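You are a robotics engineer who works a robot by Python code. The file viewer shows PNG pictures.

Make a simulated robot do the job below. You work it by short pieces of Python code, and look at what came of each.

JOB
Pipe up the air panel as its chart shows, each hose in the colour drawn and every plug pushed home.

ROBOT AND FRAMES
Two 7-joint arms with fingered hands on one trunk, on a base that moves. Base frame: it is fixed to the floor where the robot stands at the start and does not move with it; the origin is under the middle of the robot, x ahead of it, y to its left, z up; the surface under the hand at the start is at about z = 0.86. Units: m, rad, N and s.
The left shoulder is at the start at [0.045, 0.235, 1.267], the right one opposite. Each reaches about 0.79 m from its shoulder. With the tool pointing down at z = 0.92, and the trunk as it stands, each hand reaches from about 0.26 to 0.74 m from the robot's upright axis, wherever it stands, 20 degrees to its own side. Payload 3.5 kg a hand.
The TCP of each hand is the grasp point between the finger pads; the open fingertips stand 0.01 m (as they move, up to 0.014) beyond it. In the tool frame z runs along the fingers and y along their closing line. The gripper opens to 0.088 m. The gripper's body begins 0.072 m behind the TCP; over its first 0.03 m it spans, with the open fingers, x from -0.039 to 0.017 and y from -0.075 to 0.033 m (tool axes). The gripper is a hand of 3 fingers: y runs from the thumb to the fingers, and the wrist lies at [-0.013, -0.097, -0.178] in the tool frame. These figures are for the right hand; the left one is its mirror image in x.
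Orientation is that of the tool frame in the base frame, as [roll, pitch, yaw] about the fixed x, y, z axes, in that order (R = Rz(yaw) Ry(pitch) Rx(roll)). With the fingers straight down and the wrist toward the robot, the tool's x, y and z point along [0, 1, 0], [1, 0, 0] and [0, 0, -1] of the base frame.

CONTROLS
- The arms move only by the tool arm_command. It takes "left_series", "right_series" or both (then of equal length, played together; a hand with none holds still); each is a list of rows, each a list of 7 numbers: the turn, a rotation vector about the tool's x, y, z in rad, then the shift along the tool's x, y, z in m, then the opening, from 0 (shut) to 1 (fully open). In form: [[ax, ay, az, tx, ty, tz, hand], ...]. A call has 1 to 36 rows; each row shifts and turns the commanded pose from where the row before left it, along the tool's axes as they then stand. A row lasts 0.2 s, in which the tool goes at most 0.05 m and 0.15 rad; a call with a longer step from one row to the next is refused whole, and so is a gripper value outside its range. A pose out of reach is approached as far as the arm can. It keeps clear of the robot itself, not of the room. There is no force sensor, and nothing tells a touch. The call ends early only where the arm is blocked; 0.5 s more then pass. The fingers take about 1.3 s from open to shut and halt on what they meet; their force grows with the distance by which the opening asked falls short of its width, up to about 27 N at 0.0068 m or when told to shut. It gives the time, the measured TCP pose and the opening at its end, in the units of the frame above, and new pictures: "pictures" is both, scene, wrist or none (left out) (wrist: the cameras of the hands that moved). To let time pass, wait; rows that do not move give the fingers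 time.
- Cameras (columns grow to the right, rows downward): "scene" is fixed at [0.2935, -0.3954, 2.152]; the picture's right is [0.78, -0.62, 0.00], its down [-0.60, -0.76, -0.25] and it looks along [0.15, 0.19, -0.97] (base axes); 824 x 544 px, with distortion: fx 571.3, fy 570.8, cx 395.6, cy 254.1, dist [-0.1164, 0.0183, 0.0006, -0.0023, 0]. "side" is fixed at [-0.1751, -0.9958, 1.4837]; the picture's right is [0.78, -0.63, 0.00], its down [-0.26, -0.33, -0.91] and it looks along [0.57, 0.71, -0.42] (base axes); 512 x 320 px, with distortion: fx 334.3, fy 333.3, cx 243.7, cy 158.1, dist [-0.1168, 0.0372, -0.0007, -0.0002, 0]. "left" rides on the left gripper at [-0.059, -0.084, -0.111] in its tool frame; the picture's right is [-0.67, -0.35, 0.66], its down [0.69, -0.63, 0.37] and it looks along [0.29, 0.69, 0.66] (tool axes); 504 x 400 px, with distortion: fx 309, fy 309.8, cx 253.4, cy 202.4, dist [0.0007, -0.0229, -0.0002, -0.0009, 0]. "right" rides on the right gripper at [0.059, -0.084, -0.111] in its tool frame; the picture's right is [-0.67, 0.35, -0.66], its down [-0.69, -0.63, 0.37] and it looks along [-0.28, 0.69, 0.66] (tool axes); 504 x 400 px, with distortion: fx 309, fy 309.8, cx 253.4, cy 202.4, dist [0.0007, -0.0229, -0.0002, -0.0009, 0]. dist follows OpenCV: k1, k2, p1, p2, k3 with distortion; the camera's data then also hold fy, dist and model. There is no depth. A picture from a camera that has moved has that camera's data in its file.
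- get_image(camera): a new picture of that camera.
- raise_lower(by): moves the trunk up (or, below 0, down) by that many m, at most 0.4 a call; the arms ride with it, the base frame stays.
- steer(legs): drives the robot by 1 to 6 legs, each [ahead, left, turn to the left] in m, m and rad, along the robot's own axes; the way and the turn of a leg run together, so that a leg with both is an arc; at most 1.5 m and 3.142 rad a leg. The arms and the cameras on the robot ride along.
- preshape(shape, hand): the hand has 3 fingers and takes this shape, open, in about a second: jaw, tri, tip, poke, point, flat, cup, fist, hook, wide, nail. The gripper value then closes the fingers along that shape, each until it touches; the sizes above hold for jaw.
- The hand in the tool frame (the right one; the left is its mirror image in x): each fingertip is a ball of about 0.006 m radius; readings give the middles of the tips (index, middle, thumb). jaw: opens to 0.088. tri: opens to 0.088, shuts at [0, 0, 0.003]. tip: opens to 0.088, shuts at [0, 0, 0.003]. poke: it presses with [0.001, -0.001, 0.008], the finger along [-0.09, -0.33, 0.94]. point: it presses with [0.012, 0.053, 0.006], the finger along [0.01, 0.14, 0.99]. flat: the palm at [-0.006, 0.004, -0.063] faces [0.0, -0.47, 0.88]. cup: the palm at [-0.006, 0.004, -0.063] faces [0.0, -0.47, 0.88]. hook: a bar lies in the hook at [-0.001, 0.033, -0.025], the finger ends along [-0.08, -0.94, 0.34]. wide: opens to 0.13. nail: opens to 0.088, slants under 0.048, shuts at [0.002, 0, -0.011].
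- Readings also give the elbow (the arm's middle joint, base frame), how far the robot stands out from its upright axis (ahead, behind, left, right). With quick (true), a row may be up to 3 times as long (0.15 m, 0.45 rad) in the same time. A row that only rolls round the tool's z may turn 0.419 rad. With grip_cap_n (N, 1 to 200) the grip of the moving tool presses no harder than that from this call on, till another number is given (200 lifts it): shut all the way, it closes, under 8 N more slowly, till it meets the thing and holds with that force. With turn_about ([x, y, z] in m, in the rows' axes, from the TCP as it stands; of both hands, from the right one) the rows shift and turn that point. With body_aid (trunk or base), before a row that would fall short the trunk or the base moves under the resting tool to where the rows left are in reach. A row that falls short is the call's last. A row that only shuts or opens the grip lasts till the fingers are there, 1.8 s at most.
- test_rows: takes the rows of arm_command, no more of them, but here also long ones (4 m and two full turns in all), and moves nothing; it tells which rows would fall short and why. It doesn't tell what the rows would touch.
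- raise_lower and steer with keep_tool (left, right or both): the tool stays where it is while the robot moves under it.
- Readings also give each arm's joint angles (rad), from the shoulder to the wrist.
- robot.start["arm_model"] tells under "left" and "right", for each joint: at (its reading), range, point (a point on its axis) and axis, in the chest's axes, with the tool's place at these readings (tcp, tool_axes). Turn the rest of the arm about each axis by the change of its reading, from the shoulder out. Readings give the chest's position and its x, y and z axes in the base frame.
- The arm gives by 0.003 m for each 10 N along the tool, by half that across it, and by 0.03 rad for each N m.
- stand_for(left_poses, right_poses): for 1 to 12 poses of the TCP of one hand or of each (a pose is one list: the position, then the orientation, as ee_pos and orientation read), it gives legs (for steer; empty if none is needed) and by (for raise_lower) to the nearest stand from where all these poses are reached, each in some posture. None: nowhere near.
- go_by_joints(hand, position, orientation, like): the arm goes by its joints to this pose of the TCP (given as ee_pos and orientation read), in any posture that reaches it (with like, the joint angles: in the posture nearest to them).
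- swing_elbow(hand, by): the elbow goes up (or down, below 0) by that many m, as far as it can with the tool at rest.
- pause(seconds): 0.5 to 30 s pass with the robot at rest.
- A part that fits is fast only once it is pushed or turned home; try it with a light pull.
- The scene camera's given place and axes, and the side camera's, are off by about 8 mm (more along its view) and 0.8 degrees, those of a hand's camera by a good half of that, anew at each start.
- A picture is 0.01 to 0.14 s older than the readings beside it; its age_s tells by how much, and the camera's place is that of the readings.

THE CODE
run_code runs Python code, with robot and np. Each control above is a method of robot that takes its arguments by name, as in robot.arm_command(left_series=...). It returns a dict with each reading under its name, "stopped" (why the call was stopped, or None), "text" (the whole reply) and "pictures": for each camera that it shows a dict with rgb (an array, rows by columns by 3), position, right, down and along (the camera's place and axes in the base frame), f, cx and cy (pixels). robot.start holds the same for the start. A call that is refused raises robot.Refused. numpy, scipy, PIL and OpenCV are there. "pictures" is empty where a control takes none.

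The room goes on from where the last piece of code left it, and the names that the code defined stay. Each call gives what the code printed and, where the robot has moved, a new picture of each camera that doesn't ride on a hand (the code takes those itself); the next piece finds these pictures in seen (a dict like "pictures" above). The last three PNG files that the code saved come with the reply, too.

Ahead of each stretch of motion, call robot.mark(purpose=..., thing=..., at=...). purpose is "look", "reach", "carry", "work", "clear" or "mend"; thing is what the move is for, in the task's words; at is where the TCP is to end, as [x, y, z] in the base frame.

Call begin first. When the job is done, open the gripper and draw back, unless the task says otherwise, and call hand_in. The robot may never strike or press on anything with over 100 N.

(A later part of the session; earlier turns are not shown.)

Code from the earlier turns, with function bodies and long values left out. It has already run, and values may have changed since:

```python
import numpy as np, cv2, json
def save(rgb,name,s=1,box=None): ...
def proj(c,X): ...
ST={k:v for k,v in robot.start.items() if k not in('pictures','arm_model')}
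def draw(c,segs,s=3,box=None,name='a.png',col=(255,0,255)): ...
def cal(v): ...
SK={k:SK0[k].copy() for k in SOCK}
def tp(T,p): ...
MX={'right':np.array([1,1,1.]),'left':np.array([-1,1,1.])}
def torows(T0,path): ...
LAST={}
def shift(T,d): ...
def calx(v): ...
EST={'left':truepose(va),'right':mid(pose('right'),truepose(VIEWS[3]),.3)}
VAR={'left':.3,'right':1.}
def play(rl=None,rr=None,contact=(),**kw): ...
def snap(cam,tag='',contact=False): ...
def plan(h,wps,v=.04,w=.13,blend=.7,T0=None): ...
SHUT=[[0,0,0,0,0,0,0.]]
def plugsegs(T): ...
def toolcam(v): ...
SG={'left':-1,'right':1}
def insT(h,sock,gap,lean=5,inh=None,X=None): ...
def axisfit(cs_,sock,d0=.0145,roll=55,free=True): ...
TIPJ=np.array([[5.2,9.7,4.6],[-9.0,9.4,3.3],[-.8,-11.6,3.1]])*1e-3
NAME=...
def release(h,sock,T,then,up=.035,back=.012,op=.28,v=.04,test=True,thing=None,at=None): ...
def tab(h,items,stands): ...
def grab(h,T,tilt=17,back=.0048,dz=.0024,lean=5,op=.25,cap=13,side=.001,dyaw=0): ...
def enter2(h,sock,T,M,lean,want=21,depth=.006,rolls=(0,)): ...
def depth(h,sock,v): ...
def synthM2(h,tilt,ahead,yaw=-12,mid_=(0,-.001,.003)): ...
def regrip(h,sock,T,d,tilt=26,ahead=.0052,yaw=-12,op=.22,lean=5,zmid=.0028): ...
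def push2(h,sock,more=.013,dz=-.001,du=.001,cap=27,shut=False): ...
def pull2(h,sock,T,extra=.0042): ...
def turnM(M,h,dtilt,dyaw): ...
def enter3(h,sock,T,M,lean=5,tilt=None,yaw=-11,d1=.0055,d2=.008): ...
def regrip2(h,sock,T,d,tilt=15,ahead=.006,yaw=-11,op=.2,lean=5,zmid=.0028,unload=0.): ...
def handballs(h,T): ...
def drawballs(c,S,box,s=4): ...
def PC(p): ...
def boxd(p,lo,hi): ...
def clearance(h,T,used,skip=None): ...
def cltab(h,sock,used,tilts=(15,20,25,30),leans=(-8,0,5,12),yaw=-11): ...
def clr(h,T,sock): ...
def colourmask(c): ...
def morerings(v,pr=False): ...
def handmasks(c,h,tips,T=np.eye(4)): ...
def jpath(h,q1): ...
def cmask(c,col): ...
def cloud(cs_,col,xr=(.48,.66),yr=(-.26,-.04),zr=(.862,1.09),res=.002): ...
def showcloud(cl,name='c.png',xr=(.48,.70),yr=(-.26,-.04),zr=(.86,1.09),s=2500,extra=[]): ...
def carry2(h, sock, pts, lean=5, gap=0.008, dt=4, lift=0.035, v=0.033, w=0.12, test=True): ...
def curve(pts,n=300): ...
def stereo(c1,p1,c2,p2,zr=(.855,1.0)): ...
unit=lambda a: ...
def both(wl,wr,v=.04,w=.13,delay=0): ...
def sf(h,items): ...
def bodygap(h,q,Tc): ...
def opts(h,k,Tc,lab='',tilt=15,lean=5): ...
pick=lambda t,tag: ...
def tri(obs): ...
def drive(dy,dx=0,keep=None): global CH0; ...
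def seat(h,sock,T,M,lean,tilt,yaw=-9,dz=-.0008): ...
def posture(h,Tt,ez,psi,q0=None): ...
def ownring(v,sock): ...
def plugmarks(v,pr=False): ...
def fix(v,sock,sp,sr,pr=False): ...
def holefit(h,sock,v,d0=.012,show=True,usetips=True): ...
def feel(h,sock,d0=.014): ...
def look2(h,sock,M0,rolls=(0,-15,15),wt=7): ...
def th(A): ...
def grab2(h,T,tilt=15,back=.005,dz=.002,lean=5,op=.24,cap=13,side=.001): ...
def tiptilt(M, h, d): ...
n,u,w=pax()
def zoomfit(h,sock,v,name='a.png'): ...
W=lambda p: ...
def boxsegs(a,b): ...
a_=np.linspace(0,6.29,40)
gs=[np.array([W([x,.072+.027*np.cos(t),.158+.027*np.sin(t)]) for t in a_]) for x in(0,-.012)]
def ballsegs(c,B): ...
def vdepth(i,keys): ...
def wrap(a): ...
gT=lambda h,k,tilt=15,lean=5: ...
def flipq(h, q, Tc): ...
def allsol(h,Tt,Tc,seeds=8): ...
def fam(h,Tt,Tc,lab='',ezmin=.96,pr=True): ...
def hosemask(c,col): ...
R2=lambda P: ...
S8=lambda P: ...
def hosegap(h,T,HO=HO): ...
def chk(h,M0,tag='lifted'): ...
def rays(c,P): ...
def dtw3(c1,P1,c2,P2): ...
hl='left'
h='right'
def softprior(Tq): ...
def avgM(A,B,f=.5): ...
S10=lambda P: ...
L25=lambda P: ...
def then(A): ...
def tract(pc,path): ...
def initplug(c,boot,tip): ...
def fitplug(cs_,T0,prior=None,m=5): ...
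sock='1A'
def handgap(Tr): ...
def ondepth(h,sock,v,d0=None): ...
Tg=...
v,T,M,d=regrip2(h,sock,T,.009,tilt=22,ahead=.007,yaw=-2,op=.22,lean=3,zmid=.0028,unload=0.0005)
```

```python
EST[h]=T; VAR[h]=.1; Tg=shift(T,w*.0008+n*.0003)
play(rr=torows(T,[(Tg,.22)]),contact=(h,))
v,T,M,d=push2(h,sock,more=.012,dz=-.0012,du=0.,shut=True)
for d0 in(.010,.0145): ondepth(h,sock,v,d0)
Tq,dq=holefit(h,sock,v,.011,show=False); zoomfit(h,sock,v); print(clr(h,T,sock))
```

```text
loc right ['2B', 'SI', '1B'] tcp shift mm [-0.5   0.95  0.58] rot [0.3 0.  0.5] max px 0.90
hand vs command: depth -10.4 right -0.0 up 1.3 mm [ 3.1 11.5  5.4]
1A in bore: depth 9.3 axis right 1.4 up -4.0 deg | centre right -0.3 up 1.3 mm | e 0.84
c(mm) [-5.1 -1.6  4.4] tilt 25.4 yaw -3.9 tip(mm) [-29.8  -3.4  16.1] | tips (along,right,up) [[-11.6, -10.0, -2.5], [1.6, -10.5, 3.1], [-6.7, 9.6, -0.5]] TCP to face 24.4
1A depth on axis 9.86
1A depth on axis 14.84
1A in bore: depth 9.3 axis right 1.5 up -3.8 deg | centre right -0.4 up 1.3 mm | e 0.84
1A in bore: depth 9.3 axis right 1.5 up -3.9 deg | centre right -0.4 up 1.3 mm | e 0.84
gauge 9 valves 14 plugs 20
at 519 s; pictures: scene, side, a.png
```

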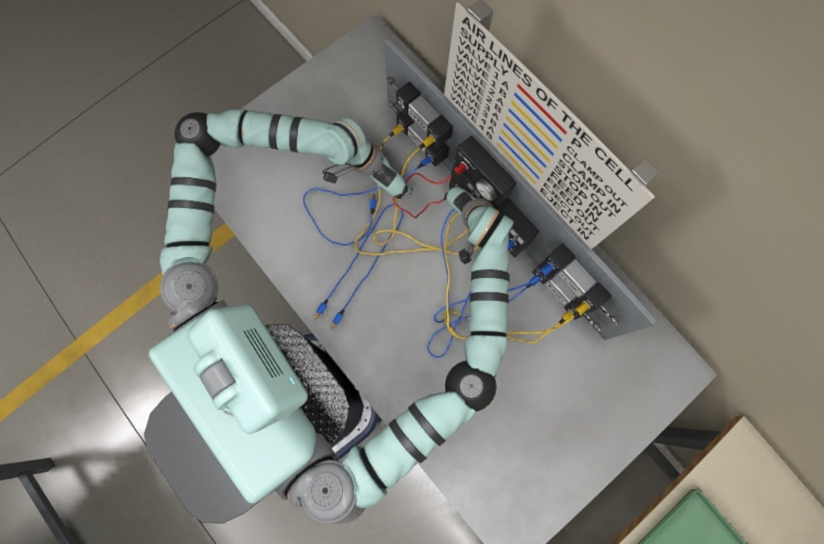

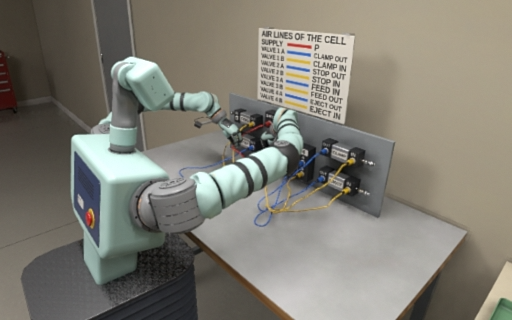

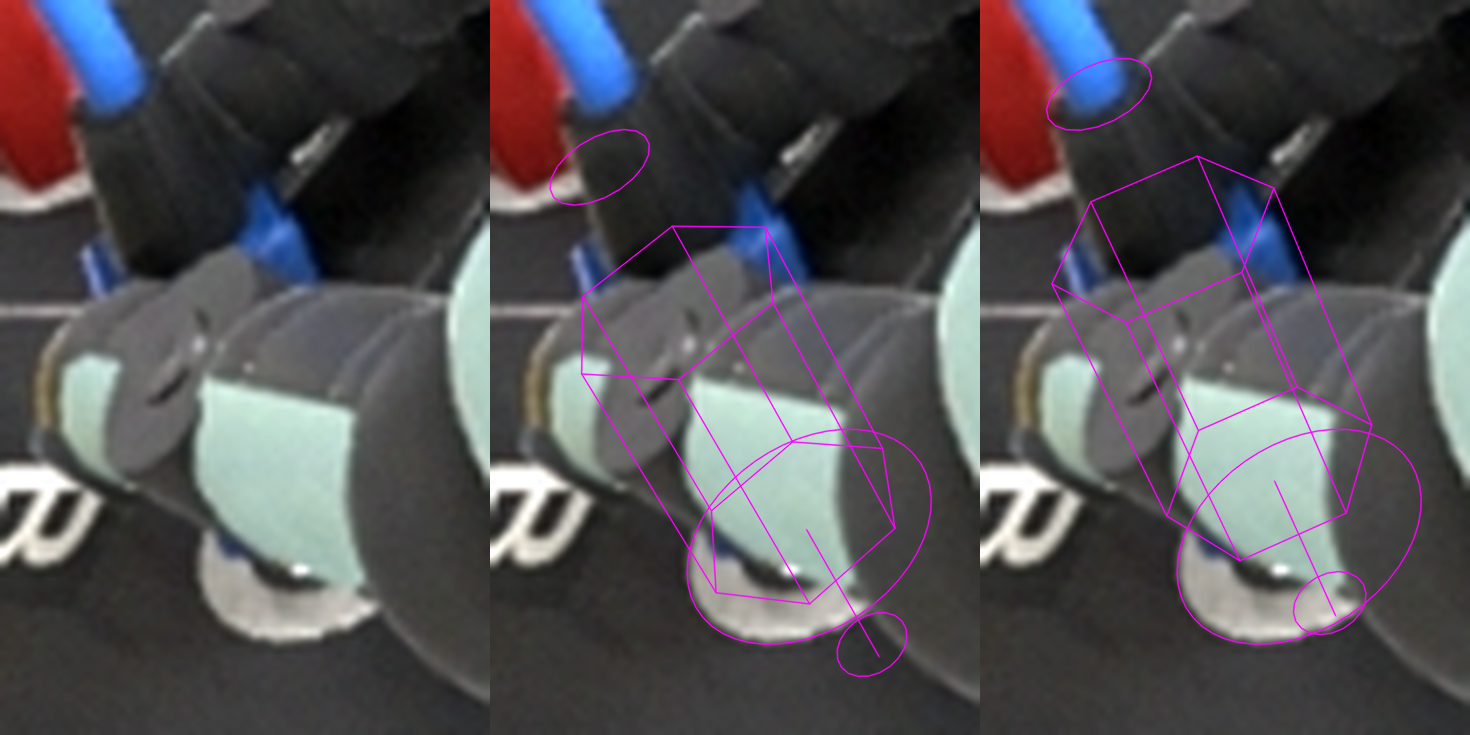

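```python
dl=-w*.004-n*.001
robot.mark(purpose='work',thing=LAST['thing']+' into '+NAME[sock],at=list(T[:3,3]+n*.005))
rows,_=plan(h,[(shift(EST[h],dl),0)],v=.0015,w=.03,blend=.3)
play(rr=rows,contact=(h,),grip_cap_n=27); LAST['comp']=LAST['comp']-w*.004
v,T,M,d=feel(h,sock,.012)
for d0 in(.010,.0145): ondepth(h,sock,v,d0)
zoomfit(h,sock,v); print(clr(h,T,sock))
```

```text
loc right ['2B', 'SI', '1B'] tcp shift mm [ 0.29 -0.16  0.86] rot [ 0.3 -0.6 -0.9] max px 0.80
hand vs command: depth -6.4 right -0.2 up 3.8 mm [3.7 5.4 3.6]
1A in bore: depth 12.6 axis right 1.6 up -1.7 deg | centre right -0.4 up 0.5 mm | e 0.79
c(mm) [-5.6 -1.6  4. ] tilt 23.5 yaw -3.9 tip(mm) [-30.6  -3.5  14.8] | tips (along,right,up) [[-11.8, -10.1, -3.1], [1.3, -10.6, 2.5], [-7.0, 9.5, -1.1]] TCP to face 21.4
1A depth on axis 12.18
1A depth on axis 12.20
1A in bore: depth 12.6 axis right 1.6 up -1.7 deg | centre right -0.4 up 0.4 mm | e 0.80
gauge 7 valves 11 supply 19
at 520 s; pictures: scene, side, a.png
```

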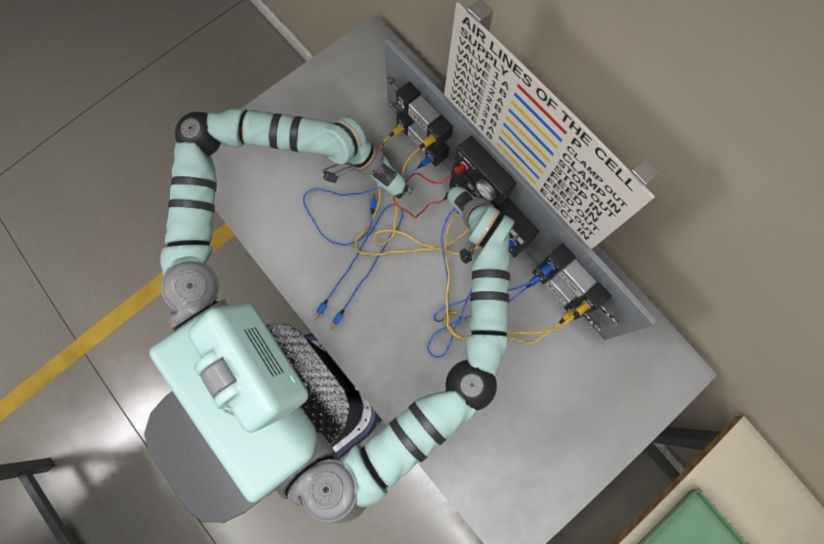

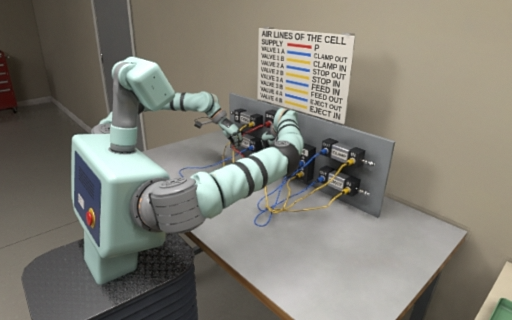

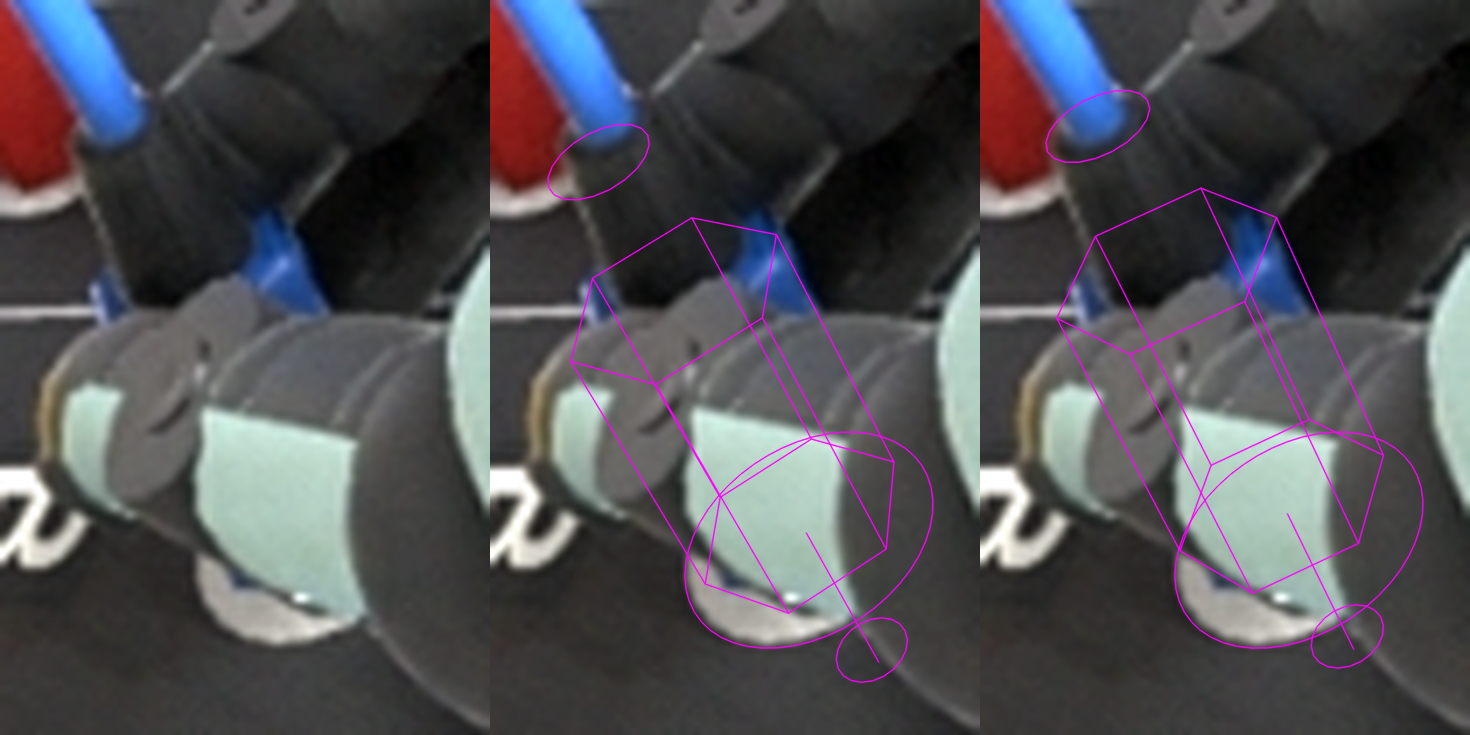

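```python
dl=-w*.002+n*.0036+u*.0003
rows,_=plan(h,[(shift(EST[h],dl),0)],v=.002,w=.03,blend=.3)
play(rr=rows,contact=(h,),grip_cap_n=27); LAST['comp']=LAST['comp']-w*.002+u*.0003
v,T,M,d=feel(h,sock,.014)
for d0 in(.012,.0145): ondepth(h,sock,v,d0)
zoomfit(h,sock,v); print(clr(h,T,sock))
```

```text
loc right ['2B', 'SI', '1B'] tcp shift mm [ 0.3  -0.23  0.86] rot [-0.6 -0.9  0.2] max px 0.76
hand vs command: depth -9.8 right -0.5 up 5.4 mm [6.5 6.7 3.8]
1A in bore: depth 12.4 axis right 1.2 up -1.7 deg | centre right -0.3 up 0.4 mm | e 0.81
c(mm) [-5.4 -1.7  3.5] tilt 23.4 yaw -3.4 tip(mm) [-30.4  -3.4  14.3] | tips (along,right,up) [[-11.2, -8.4, -2.4], [1.6, -11.3, 2.7], [-6.6, 9.3, -1.5]] TCP to face 21.2
1A depth on axis 12.32
1A depth on axis 12.36
1A in bore: depth 12.4 axis right 1.1 up -1.8 deg | centre right -0.2 up 0.4 mm | e 0.81
gauge 6 valves 11 supply 18
at 521 s; pictures: scene, side, a.png
```

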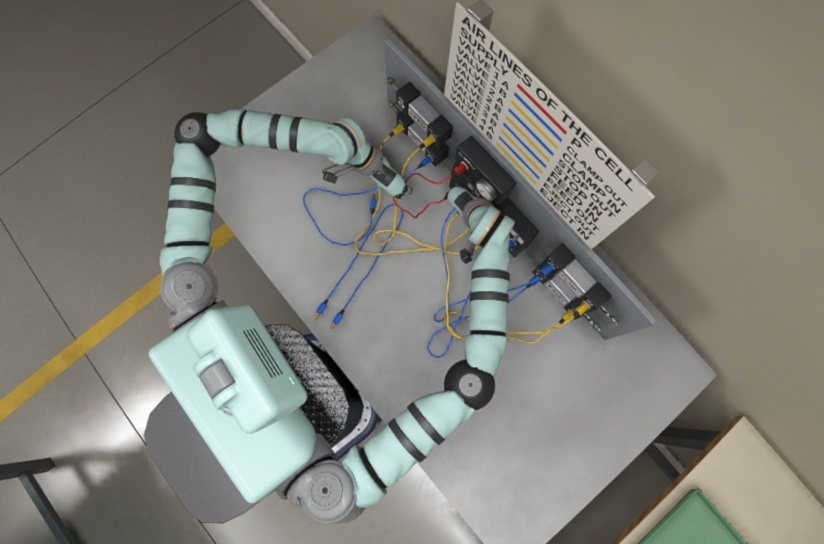

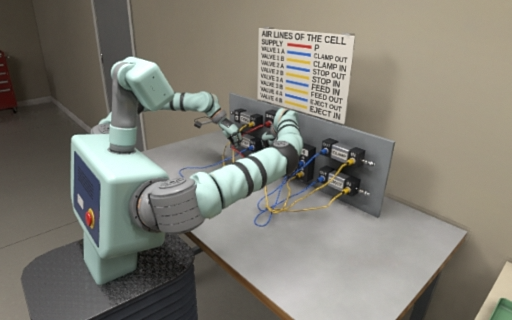

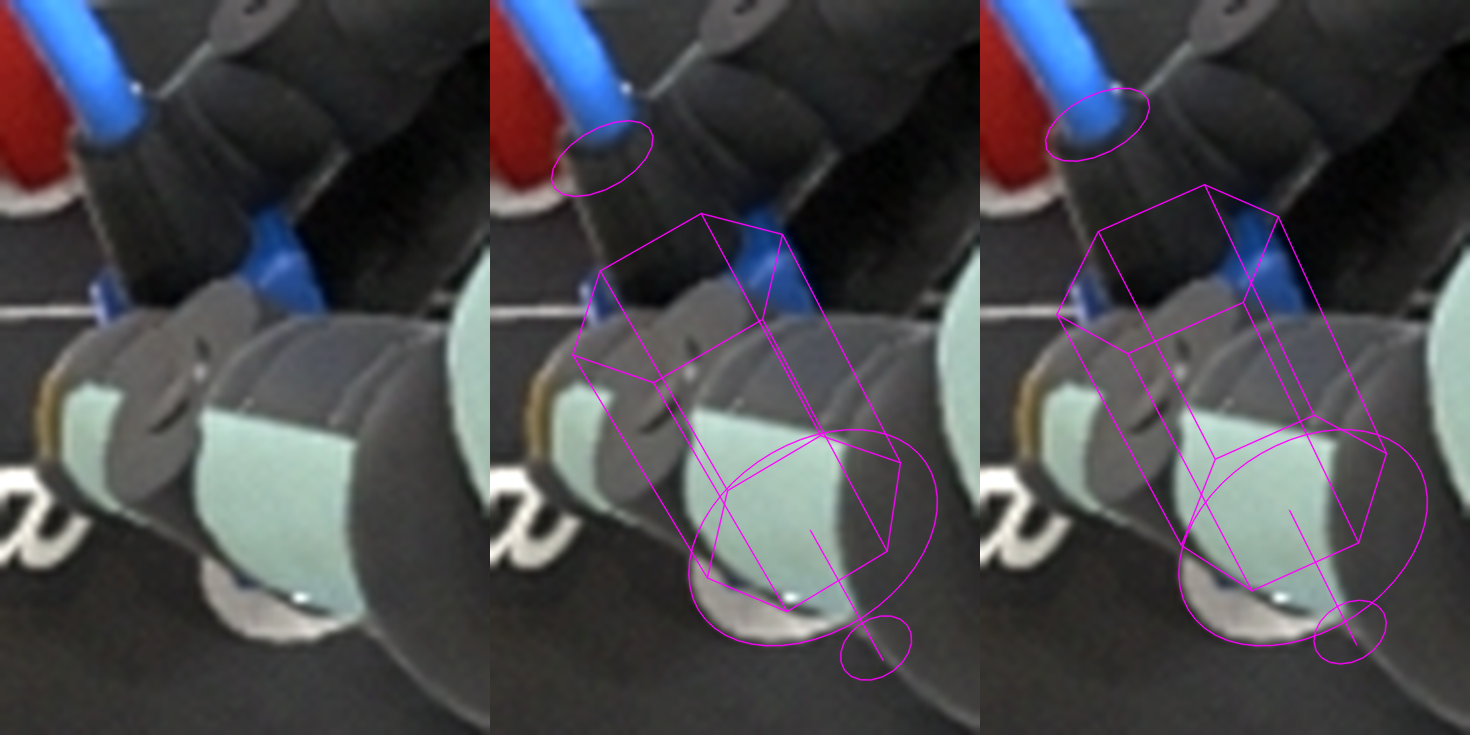

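```python
cs=cal(snap('scene')); vl=snap(hl,'x'); cl=calx(vl)
B=handballs(h,T)[-9:-3]
i1=draw(cs,[],11,(440,165,520,245),None); i2=draw(cs,gs+ballsegs(cs,B),11,(440,165,520,245),None); save(np.hstack([i1,i2]),'s1.png')
c2=dict(cl); c2['rgb']=np.clip(np.asarray(cl['rgb'],float)*1.4,0,255)
i1=draw(c2,[],4.5,(0,40,200,240),None); i2=draw(c2,gs+ballsegs(cl,B),4.5,(0,40,200,240),None); save(np.hstack([i1,i2]),'w.png')
print(ST['chest position'],ST['chest axes'],ST['right_joint angles'])
```

```text
[0.0308, -0.2137, 1.0912] [[0.978, -0.0006, -0.2084], [0.0005, 1.0, -0.0005], [0.2084, 0.0004, 0.978]] [1.815, 0.475, -1.304, 0.929, -1.435, 1.026, 1.824]
at 521 s; pictures: s1.png, w.png
```

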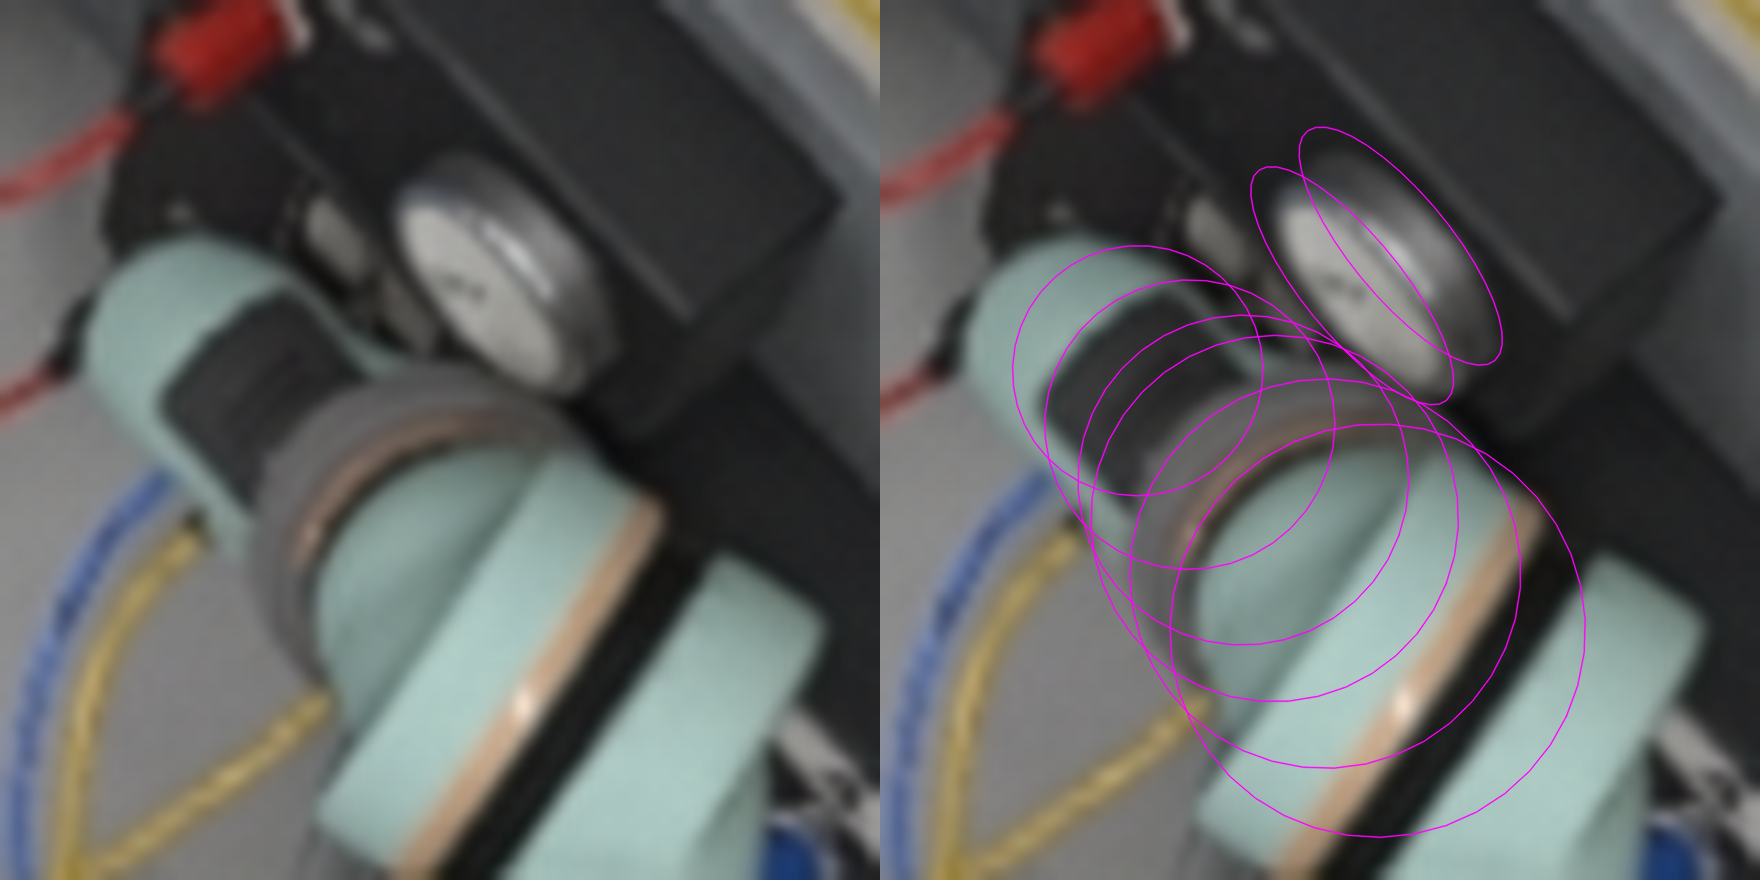

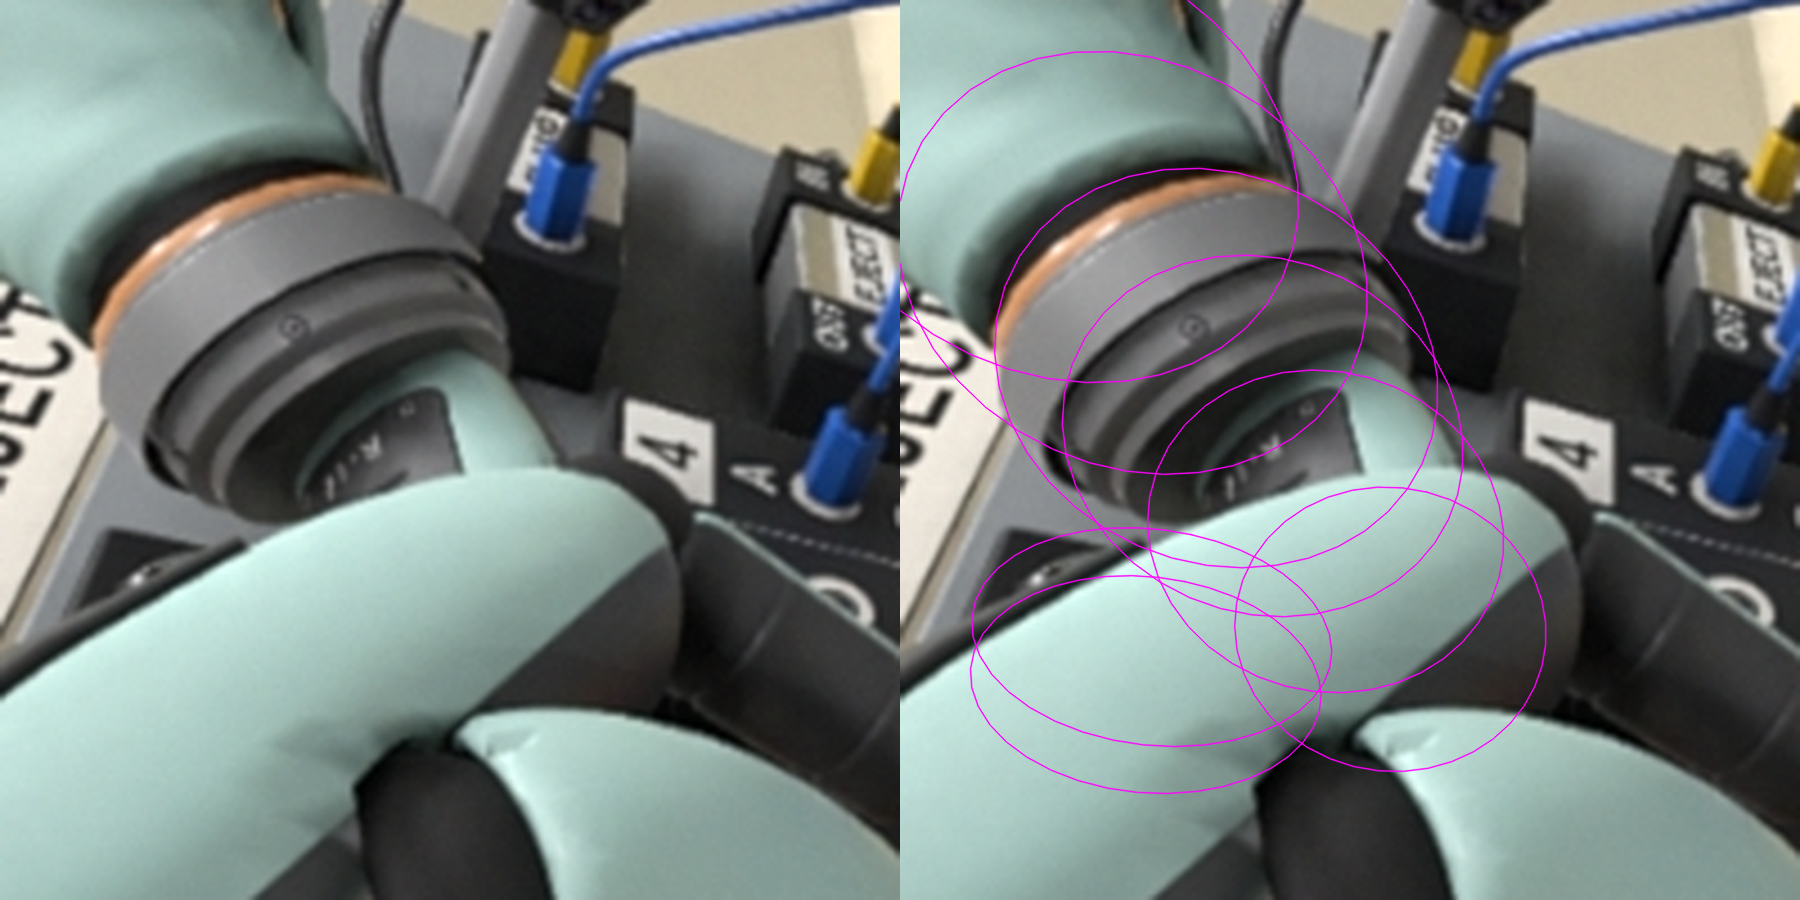

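```python
robot.mark(purpose='work',thing='light pull on '+LAST['thing']+' in '+NAME[sock],at=list(T[:3,3]-n*.003))
Tc_=EST[h].copy(); Tc_[:3,3]=T[:3,3]-w*.0015-n*.0038
rows,_=plan(h,[(Tc_,0)],v=.004,w=.03,blend=.3)
play(rr=rows,contact=(h,),grip_cap_n=13)
v,T,M,d=feel(h,sock,.013)
for d0 in(.011,.0145): ondepth(h,sock,v,d0)
zoomfit(h,sock,v)
```

```text
loc right ['2B', 'SI', '1B'] tcp shift mm [0.06 0.16 0.61] rot [-0.4 -0.5  0.3] max px 0.69
hand vs command: depth 0.7 right 0.7 up 0.9 mm [ 3.6  0.3 -3.7]
1A in bore: depth 12.7 axis right -0.6 up -0.2 deg | centre right 0.2 up 0.2 mm | e 0.87
c(mm) [-8.6 -1.5  4.4] tilt 22.4 yaw -1.1 tip(mm) [-33.9  -2.1  14.8] | tips (along,right,up) [[-13.4, -8.4, -3.3], [0.2, -10.1, 3.1], [-6.5, 9.4, -1.0]] TCP to face 24.4
1A depth on axis 13.02
1A depth on axis 13.03
1A in bore: depth 12.7 axis right -0.6 up -0.2 deg | centre right 0.2 up 0.2 mm | e 0.87
at 522 s; pictures: scene, side, a.png
```

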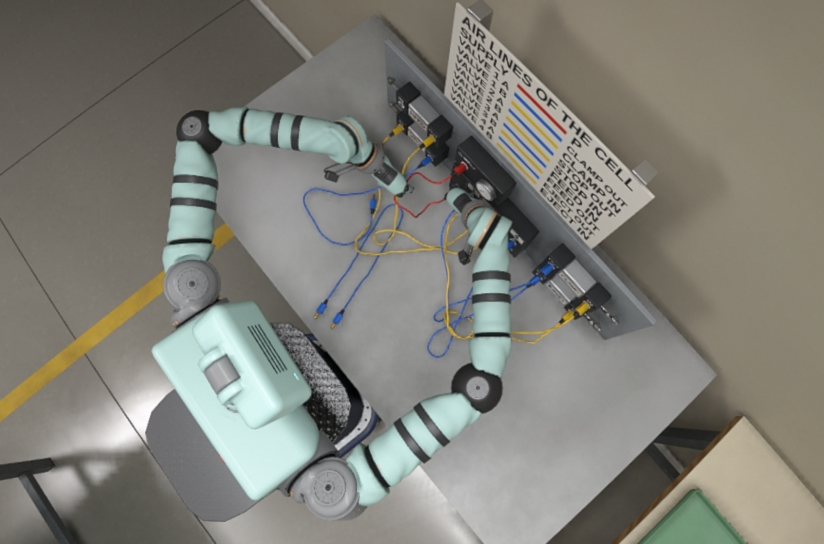

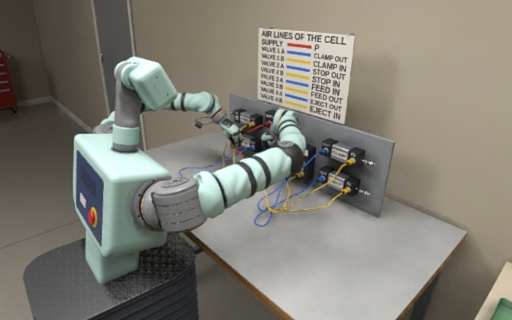

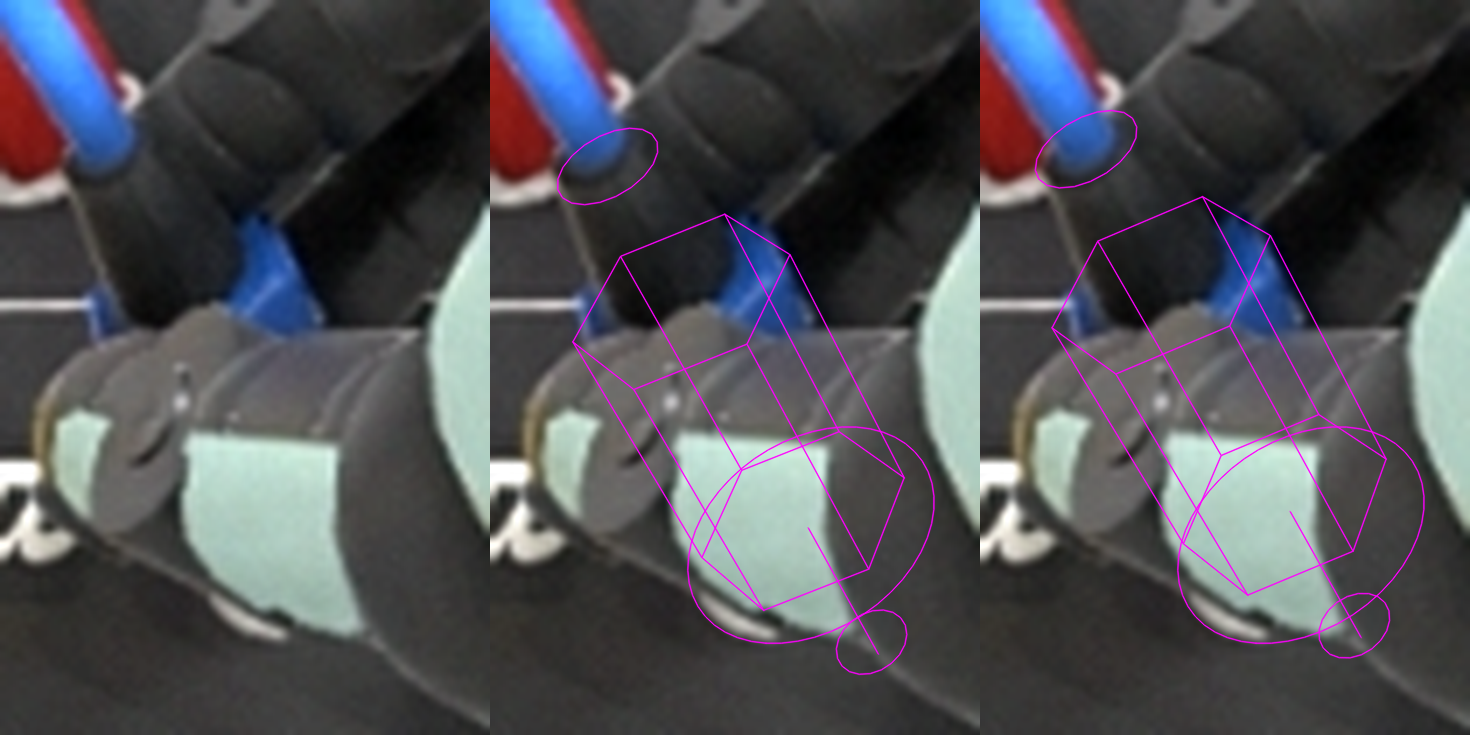

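```python
release(h,sock,T,None,op=.26,up=.028,back=.010)
v=snap(h,'1Aafter'); v['tipsread']=v['tips']; Tt=fix(v,'1A',.001,.0025)
for k in('1A','1B','2B','P'):
    for d0 in(.012,.0145): ondepth(h,k,v,d0)
cc=calx(v); cc['occ'],cc['nolum']=handmasks(toolcam(v),h,v['tipsread']); c2=dict(cc); c2['rgb']=np.clip(np.asarray(cc['rgb'],float)*1.5,0,255); ims=[]
for k in('1A','1B'):
    d_,Ta,e_=axisfit([cc],k,roll=0); Th=shift(Ta,n*(14.8-d_)*1e-3); uu=proj(cc,Th[:3,3])[0].astype(int); box=(uu[0]-28,uu[1]-45,uu[0]+28,uu[1]+38)
    ring=[SK[k]+.0096*(np.cos(a_)[:,None]*u+np.sin(a_)[:,None]*w)]
    ims+=[draw(c2,[],8,box,None),draw(c2,plugsegs(Th)+ring,8,box,None)]
save(np.hstack(ims),'a.png'); save(cv2.resize(v['rgb'],None,fx=2,fy=2,interpolation=cv2.INTER_CUBIC),'w.png')
```

```text
right at [ 0.6435 -0.1469  0.9965] err mm [ 0.39  0.14 -1.53] mrad [-0.5  2.6  1.1] open 0.023 
  q [1.864, 0.559, -1.316, 1.093, -1.471, 1.012, 1.967] elbow [0.3963, -0.4687, 1.144] chest [0.0391, -0.2141, 1.0917]
loc right ['SO', '2B', 'P', 'SI', '1B'] tcp shift mm [-0.46  0.34 -0.16] rot [0.2 0.5 0.2] max px 1.02
1A depth on axis 13.60
1A depth on axis 13.61
1B depth on axis 14.63
1B depth on axis 14.64
2B depth on axis 14.27
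2B depth on axis 14.27
P depth on axis 15.95
P depth on axis 16.00
at 524 s; pictures: scene, side, a.png, w.png
```

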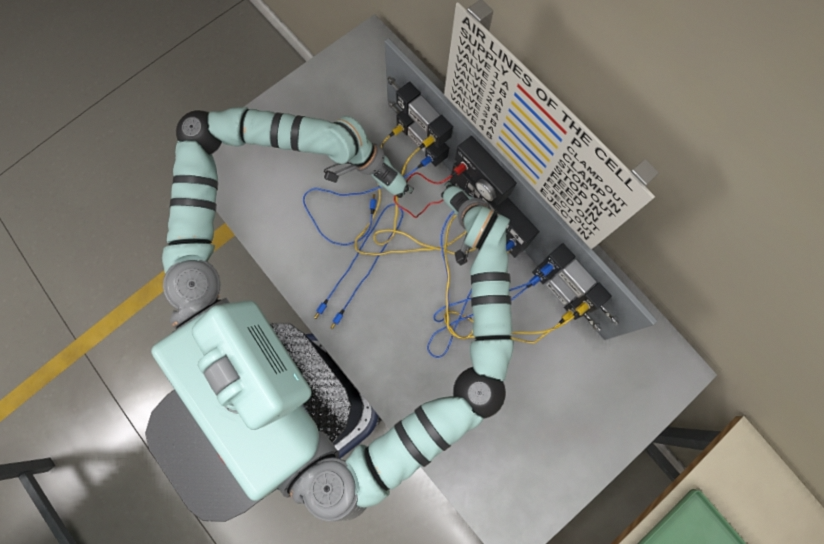

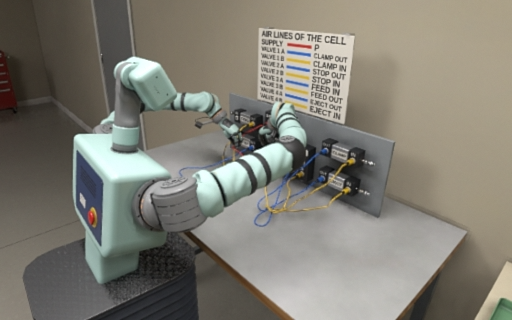

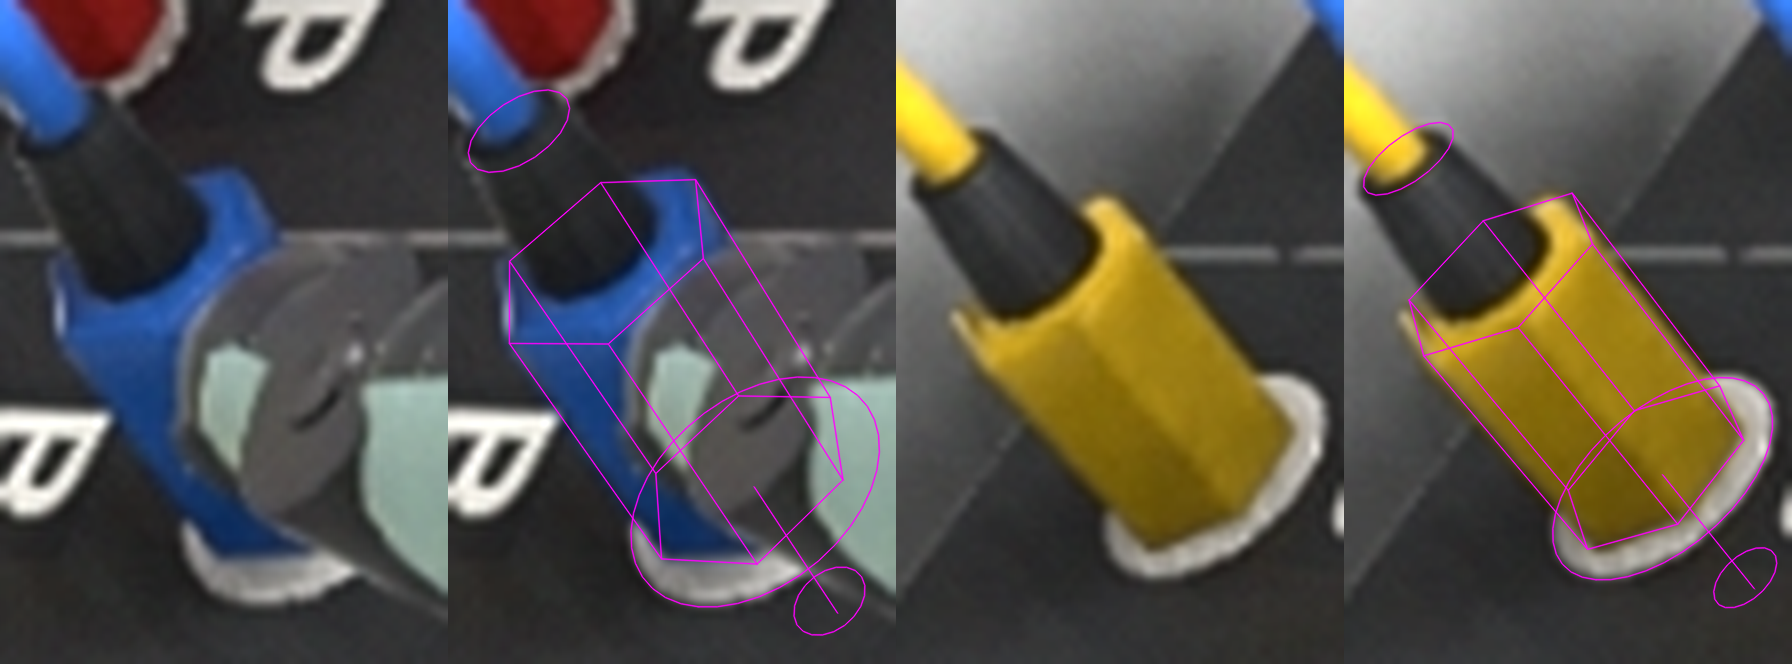

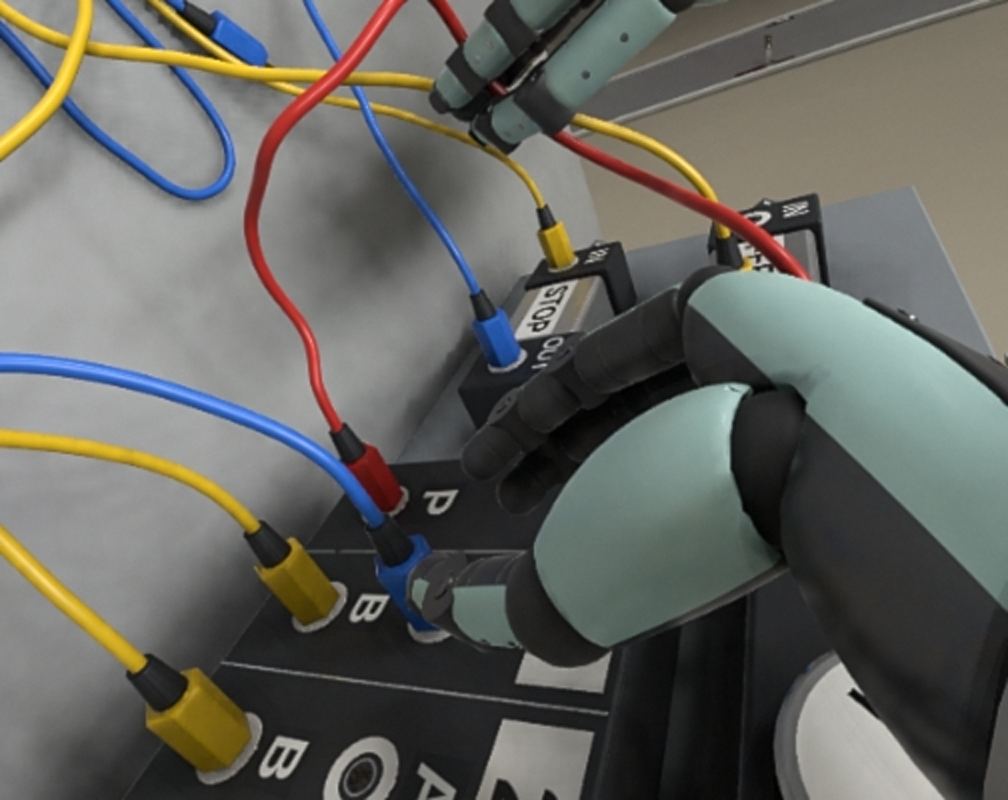

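```python
v1A=v; vl=snap(hl,'x'); vl['tipsread']=vl['tips']; fix(vl,None,.001,.0025); cl=calx(vl)
save(cv2.resize(vl['rgb'],None,fx=2.5,fy=2.5,interpolation=cv2.INTER_CUBIC),'w.png'); print(proj(cl,SK['1A']-n*.013)*2.5)
# free fit of the plug in the right view, and of the ring itself
for k in('1A','1B','2B'):
    p=ownring(v1A,k); print(k,None if p is None else (np.round((p['X']-SK[k])@np.array([n,u,w]).T*1e3,2),round(p['rms'],2),p['n']))
    Tq,dq=holefit(h,k,v1A,.014,show=False,usetips=False)
```

```text
loc left ['4B'] tcp shift mm [ 0.23  0.24 -0.07] rot [ 0.3 -0.1  0.6] max px 0.25
[[489.7038 565.8026]]
1A (array([-0.  , -0.19,  0.34]), np.float64(0.34), np.int64(218))
1A in bore: depth 14.3 axis right 0.8 up 1.3 deg | centre right -0.3 up -0.4 mm | e 0.76
1B (array([-0.  , -0.37, -0.07]), np.float64(0.07), np.int64(54))
1B in bore: depth 14.8 axis right -1.1 up 0.6 deg | centre right -0.1 up -0.2 mm | e 0.93
2B (array([ 0.  , -0.2 , -0.07]), np.float64(0.08), np.int64(146))
2B in bore: depth 14.3 axis right 0.2 up 0.1 deg | centre right -0.1 up 0.0 mm | e 0.94
at 524 s; pictures: w.png
```

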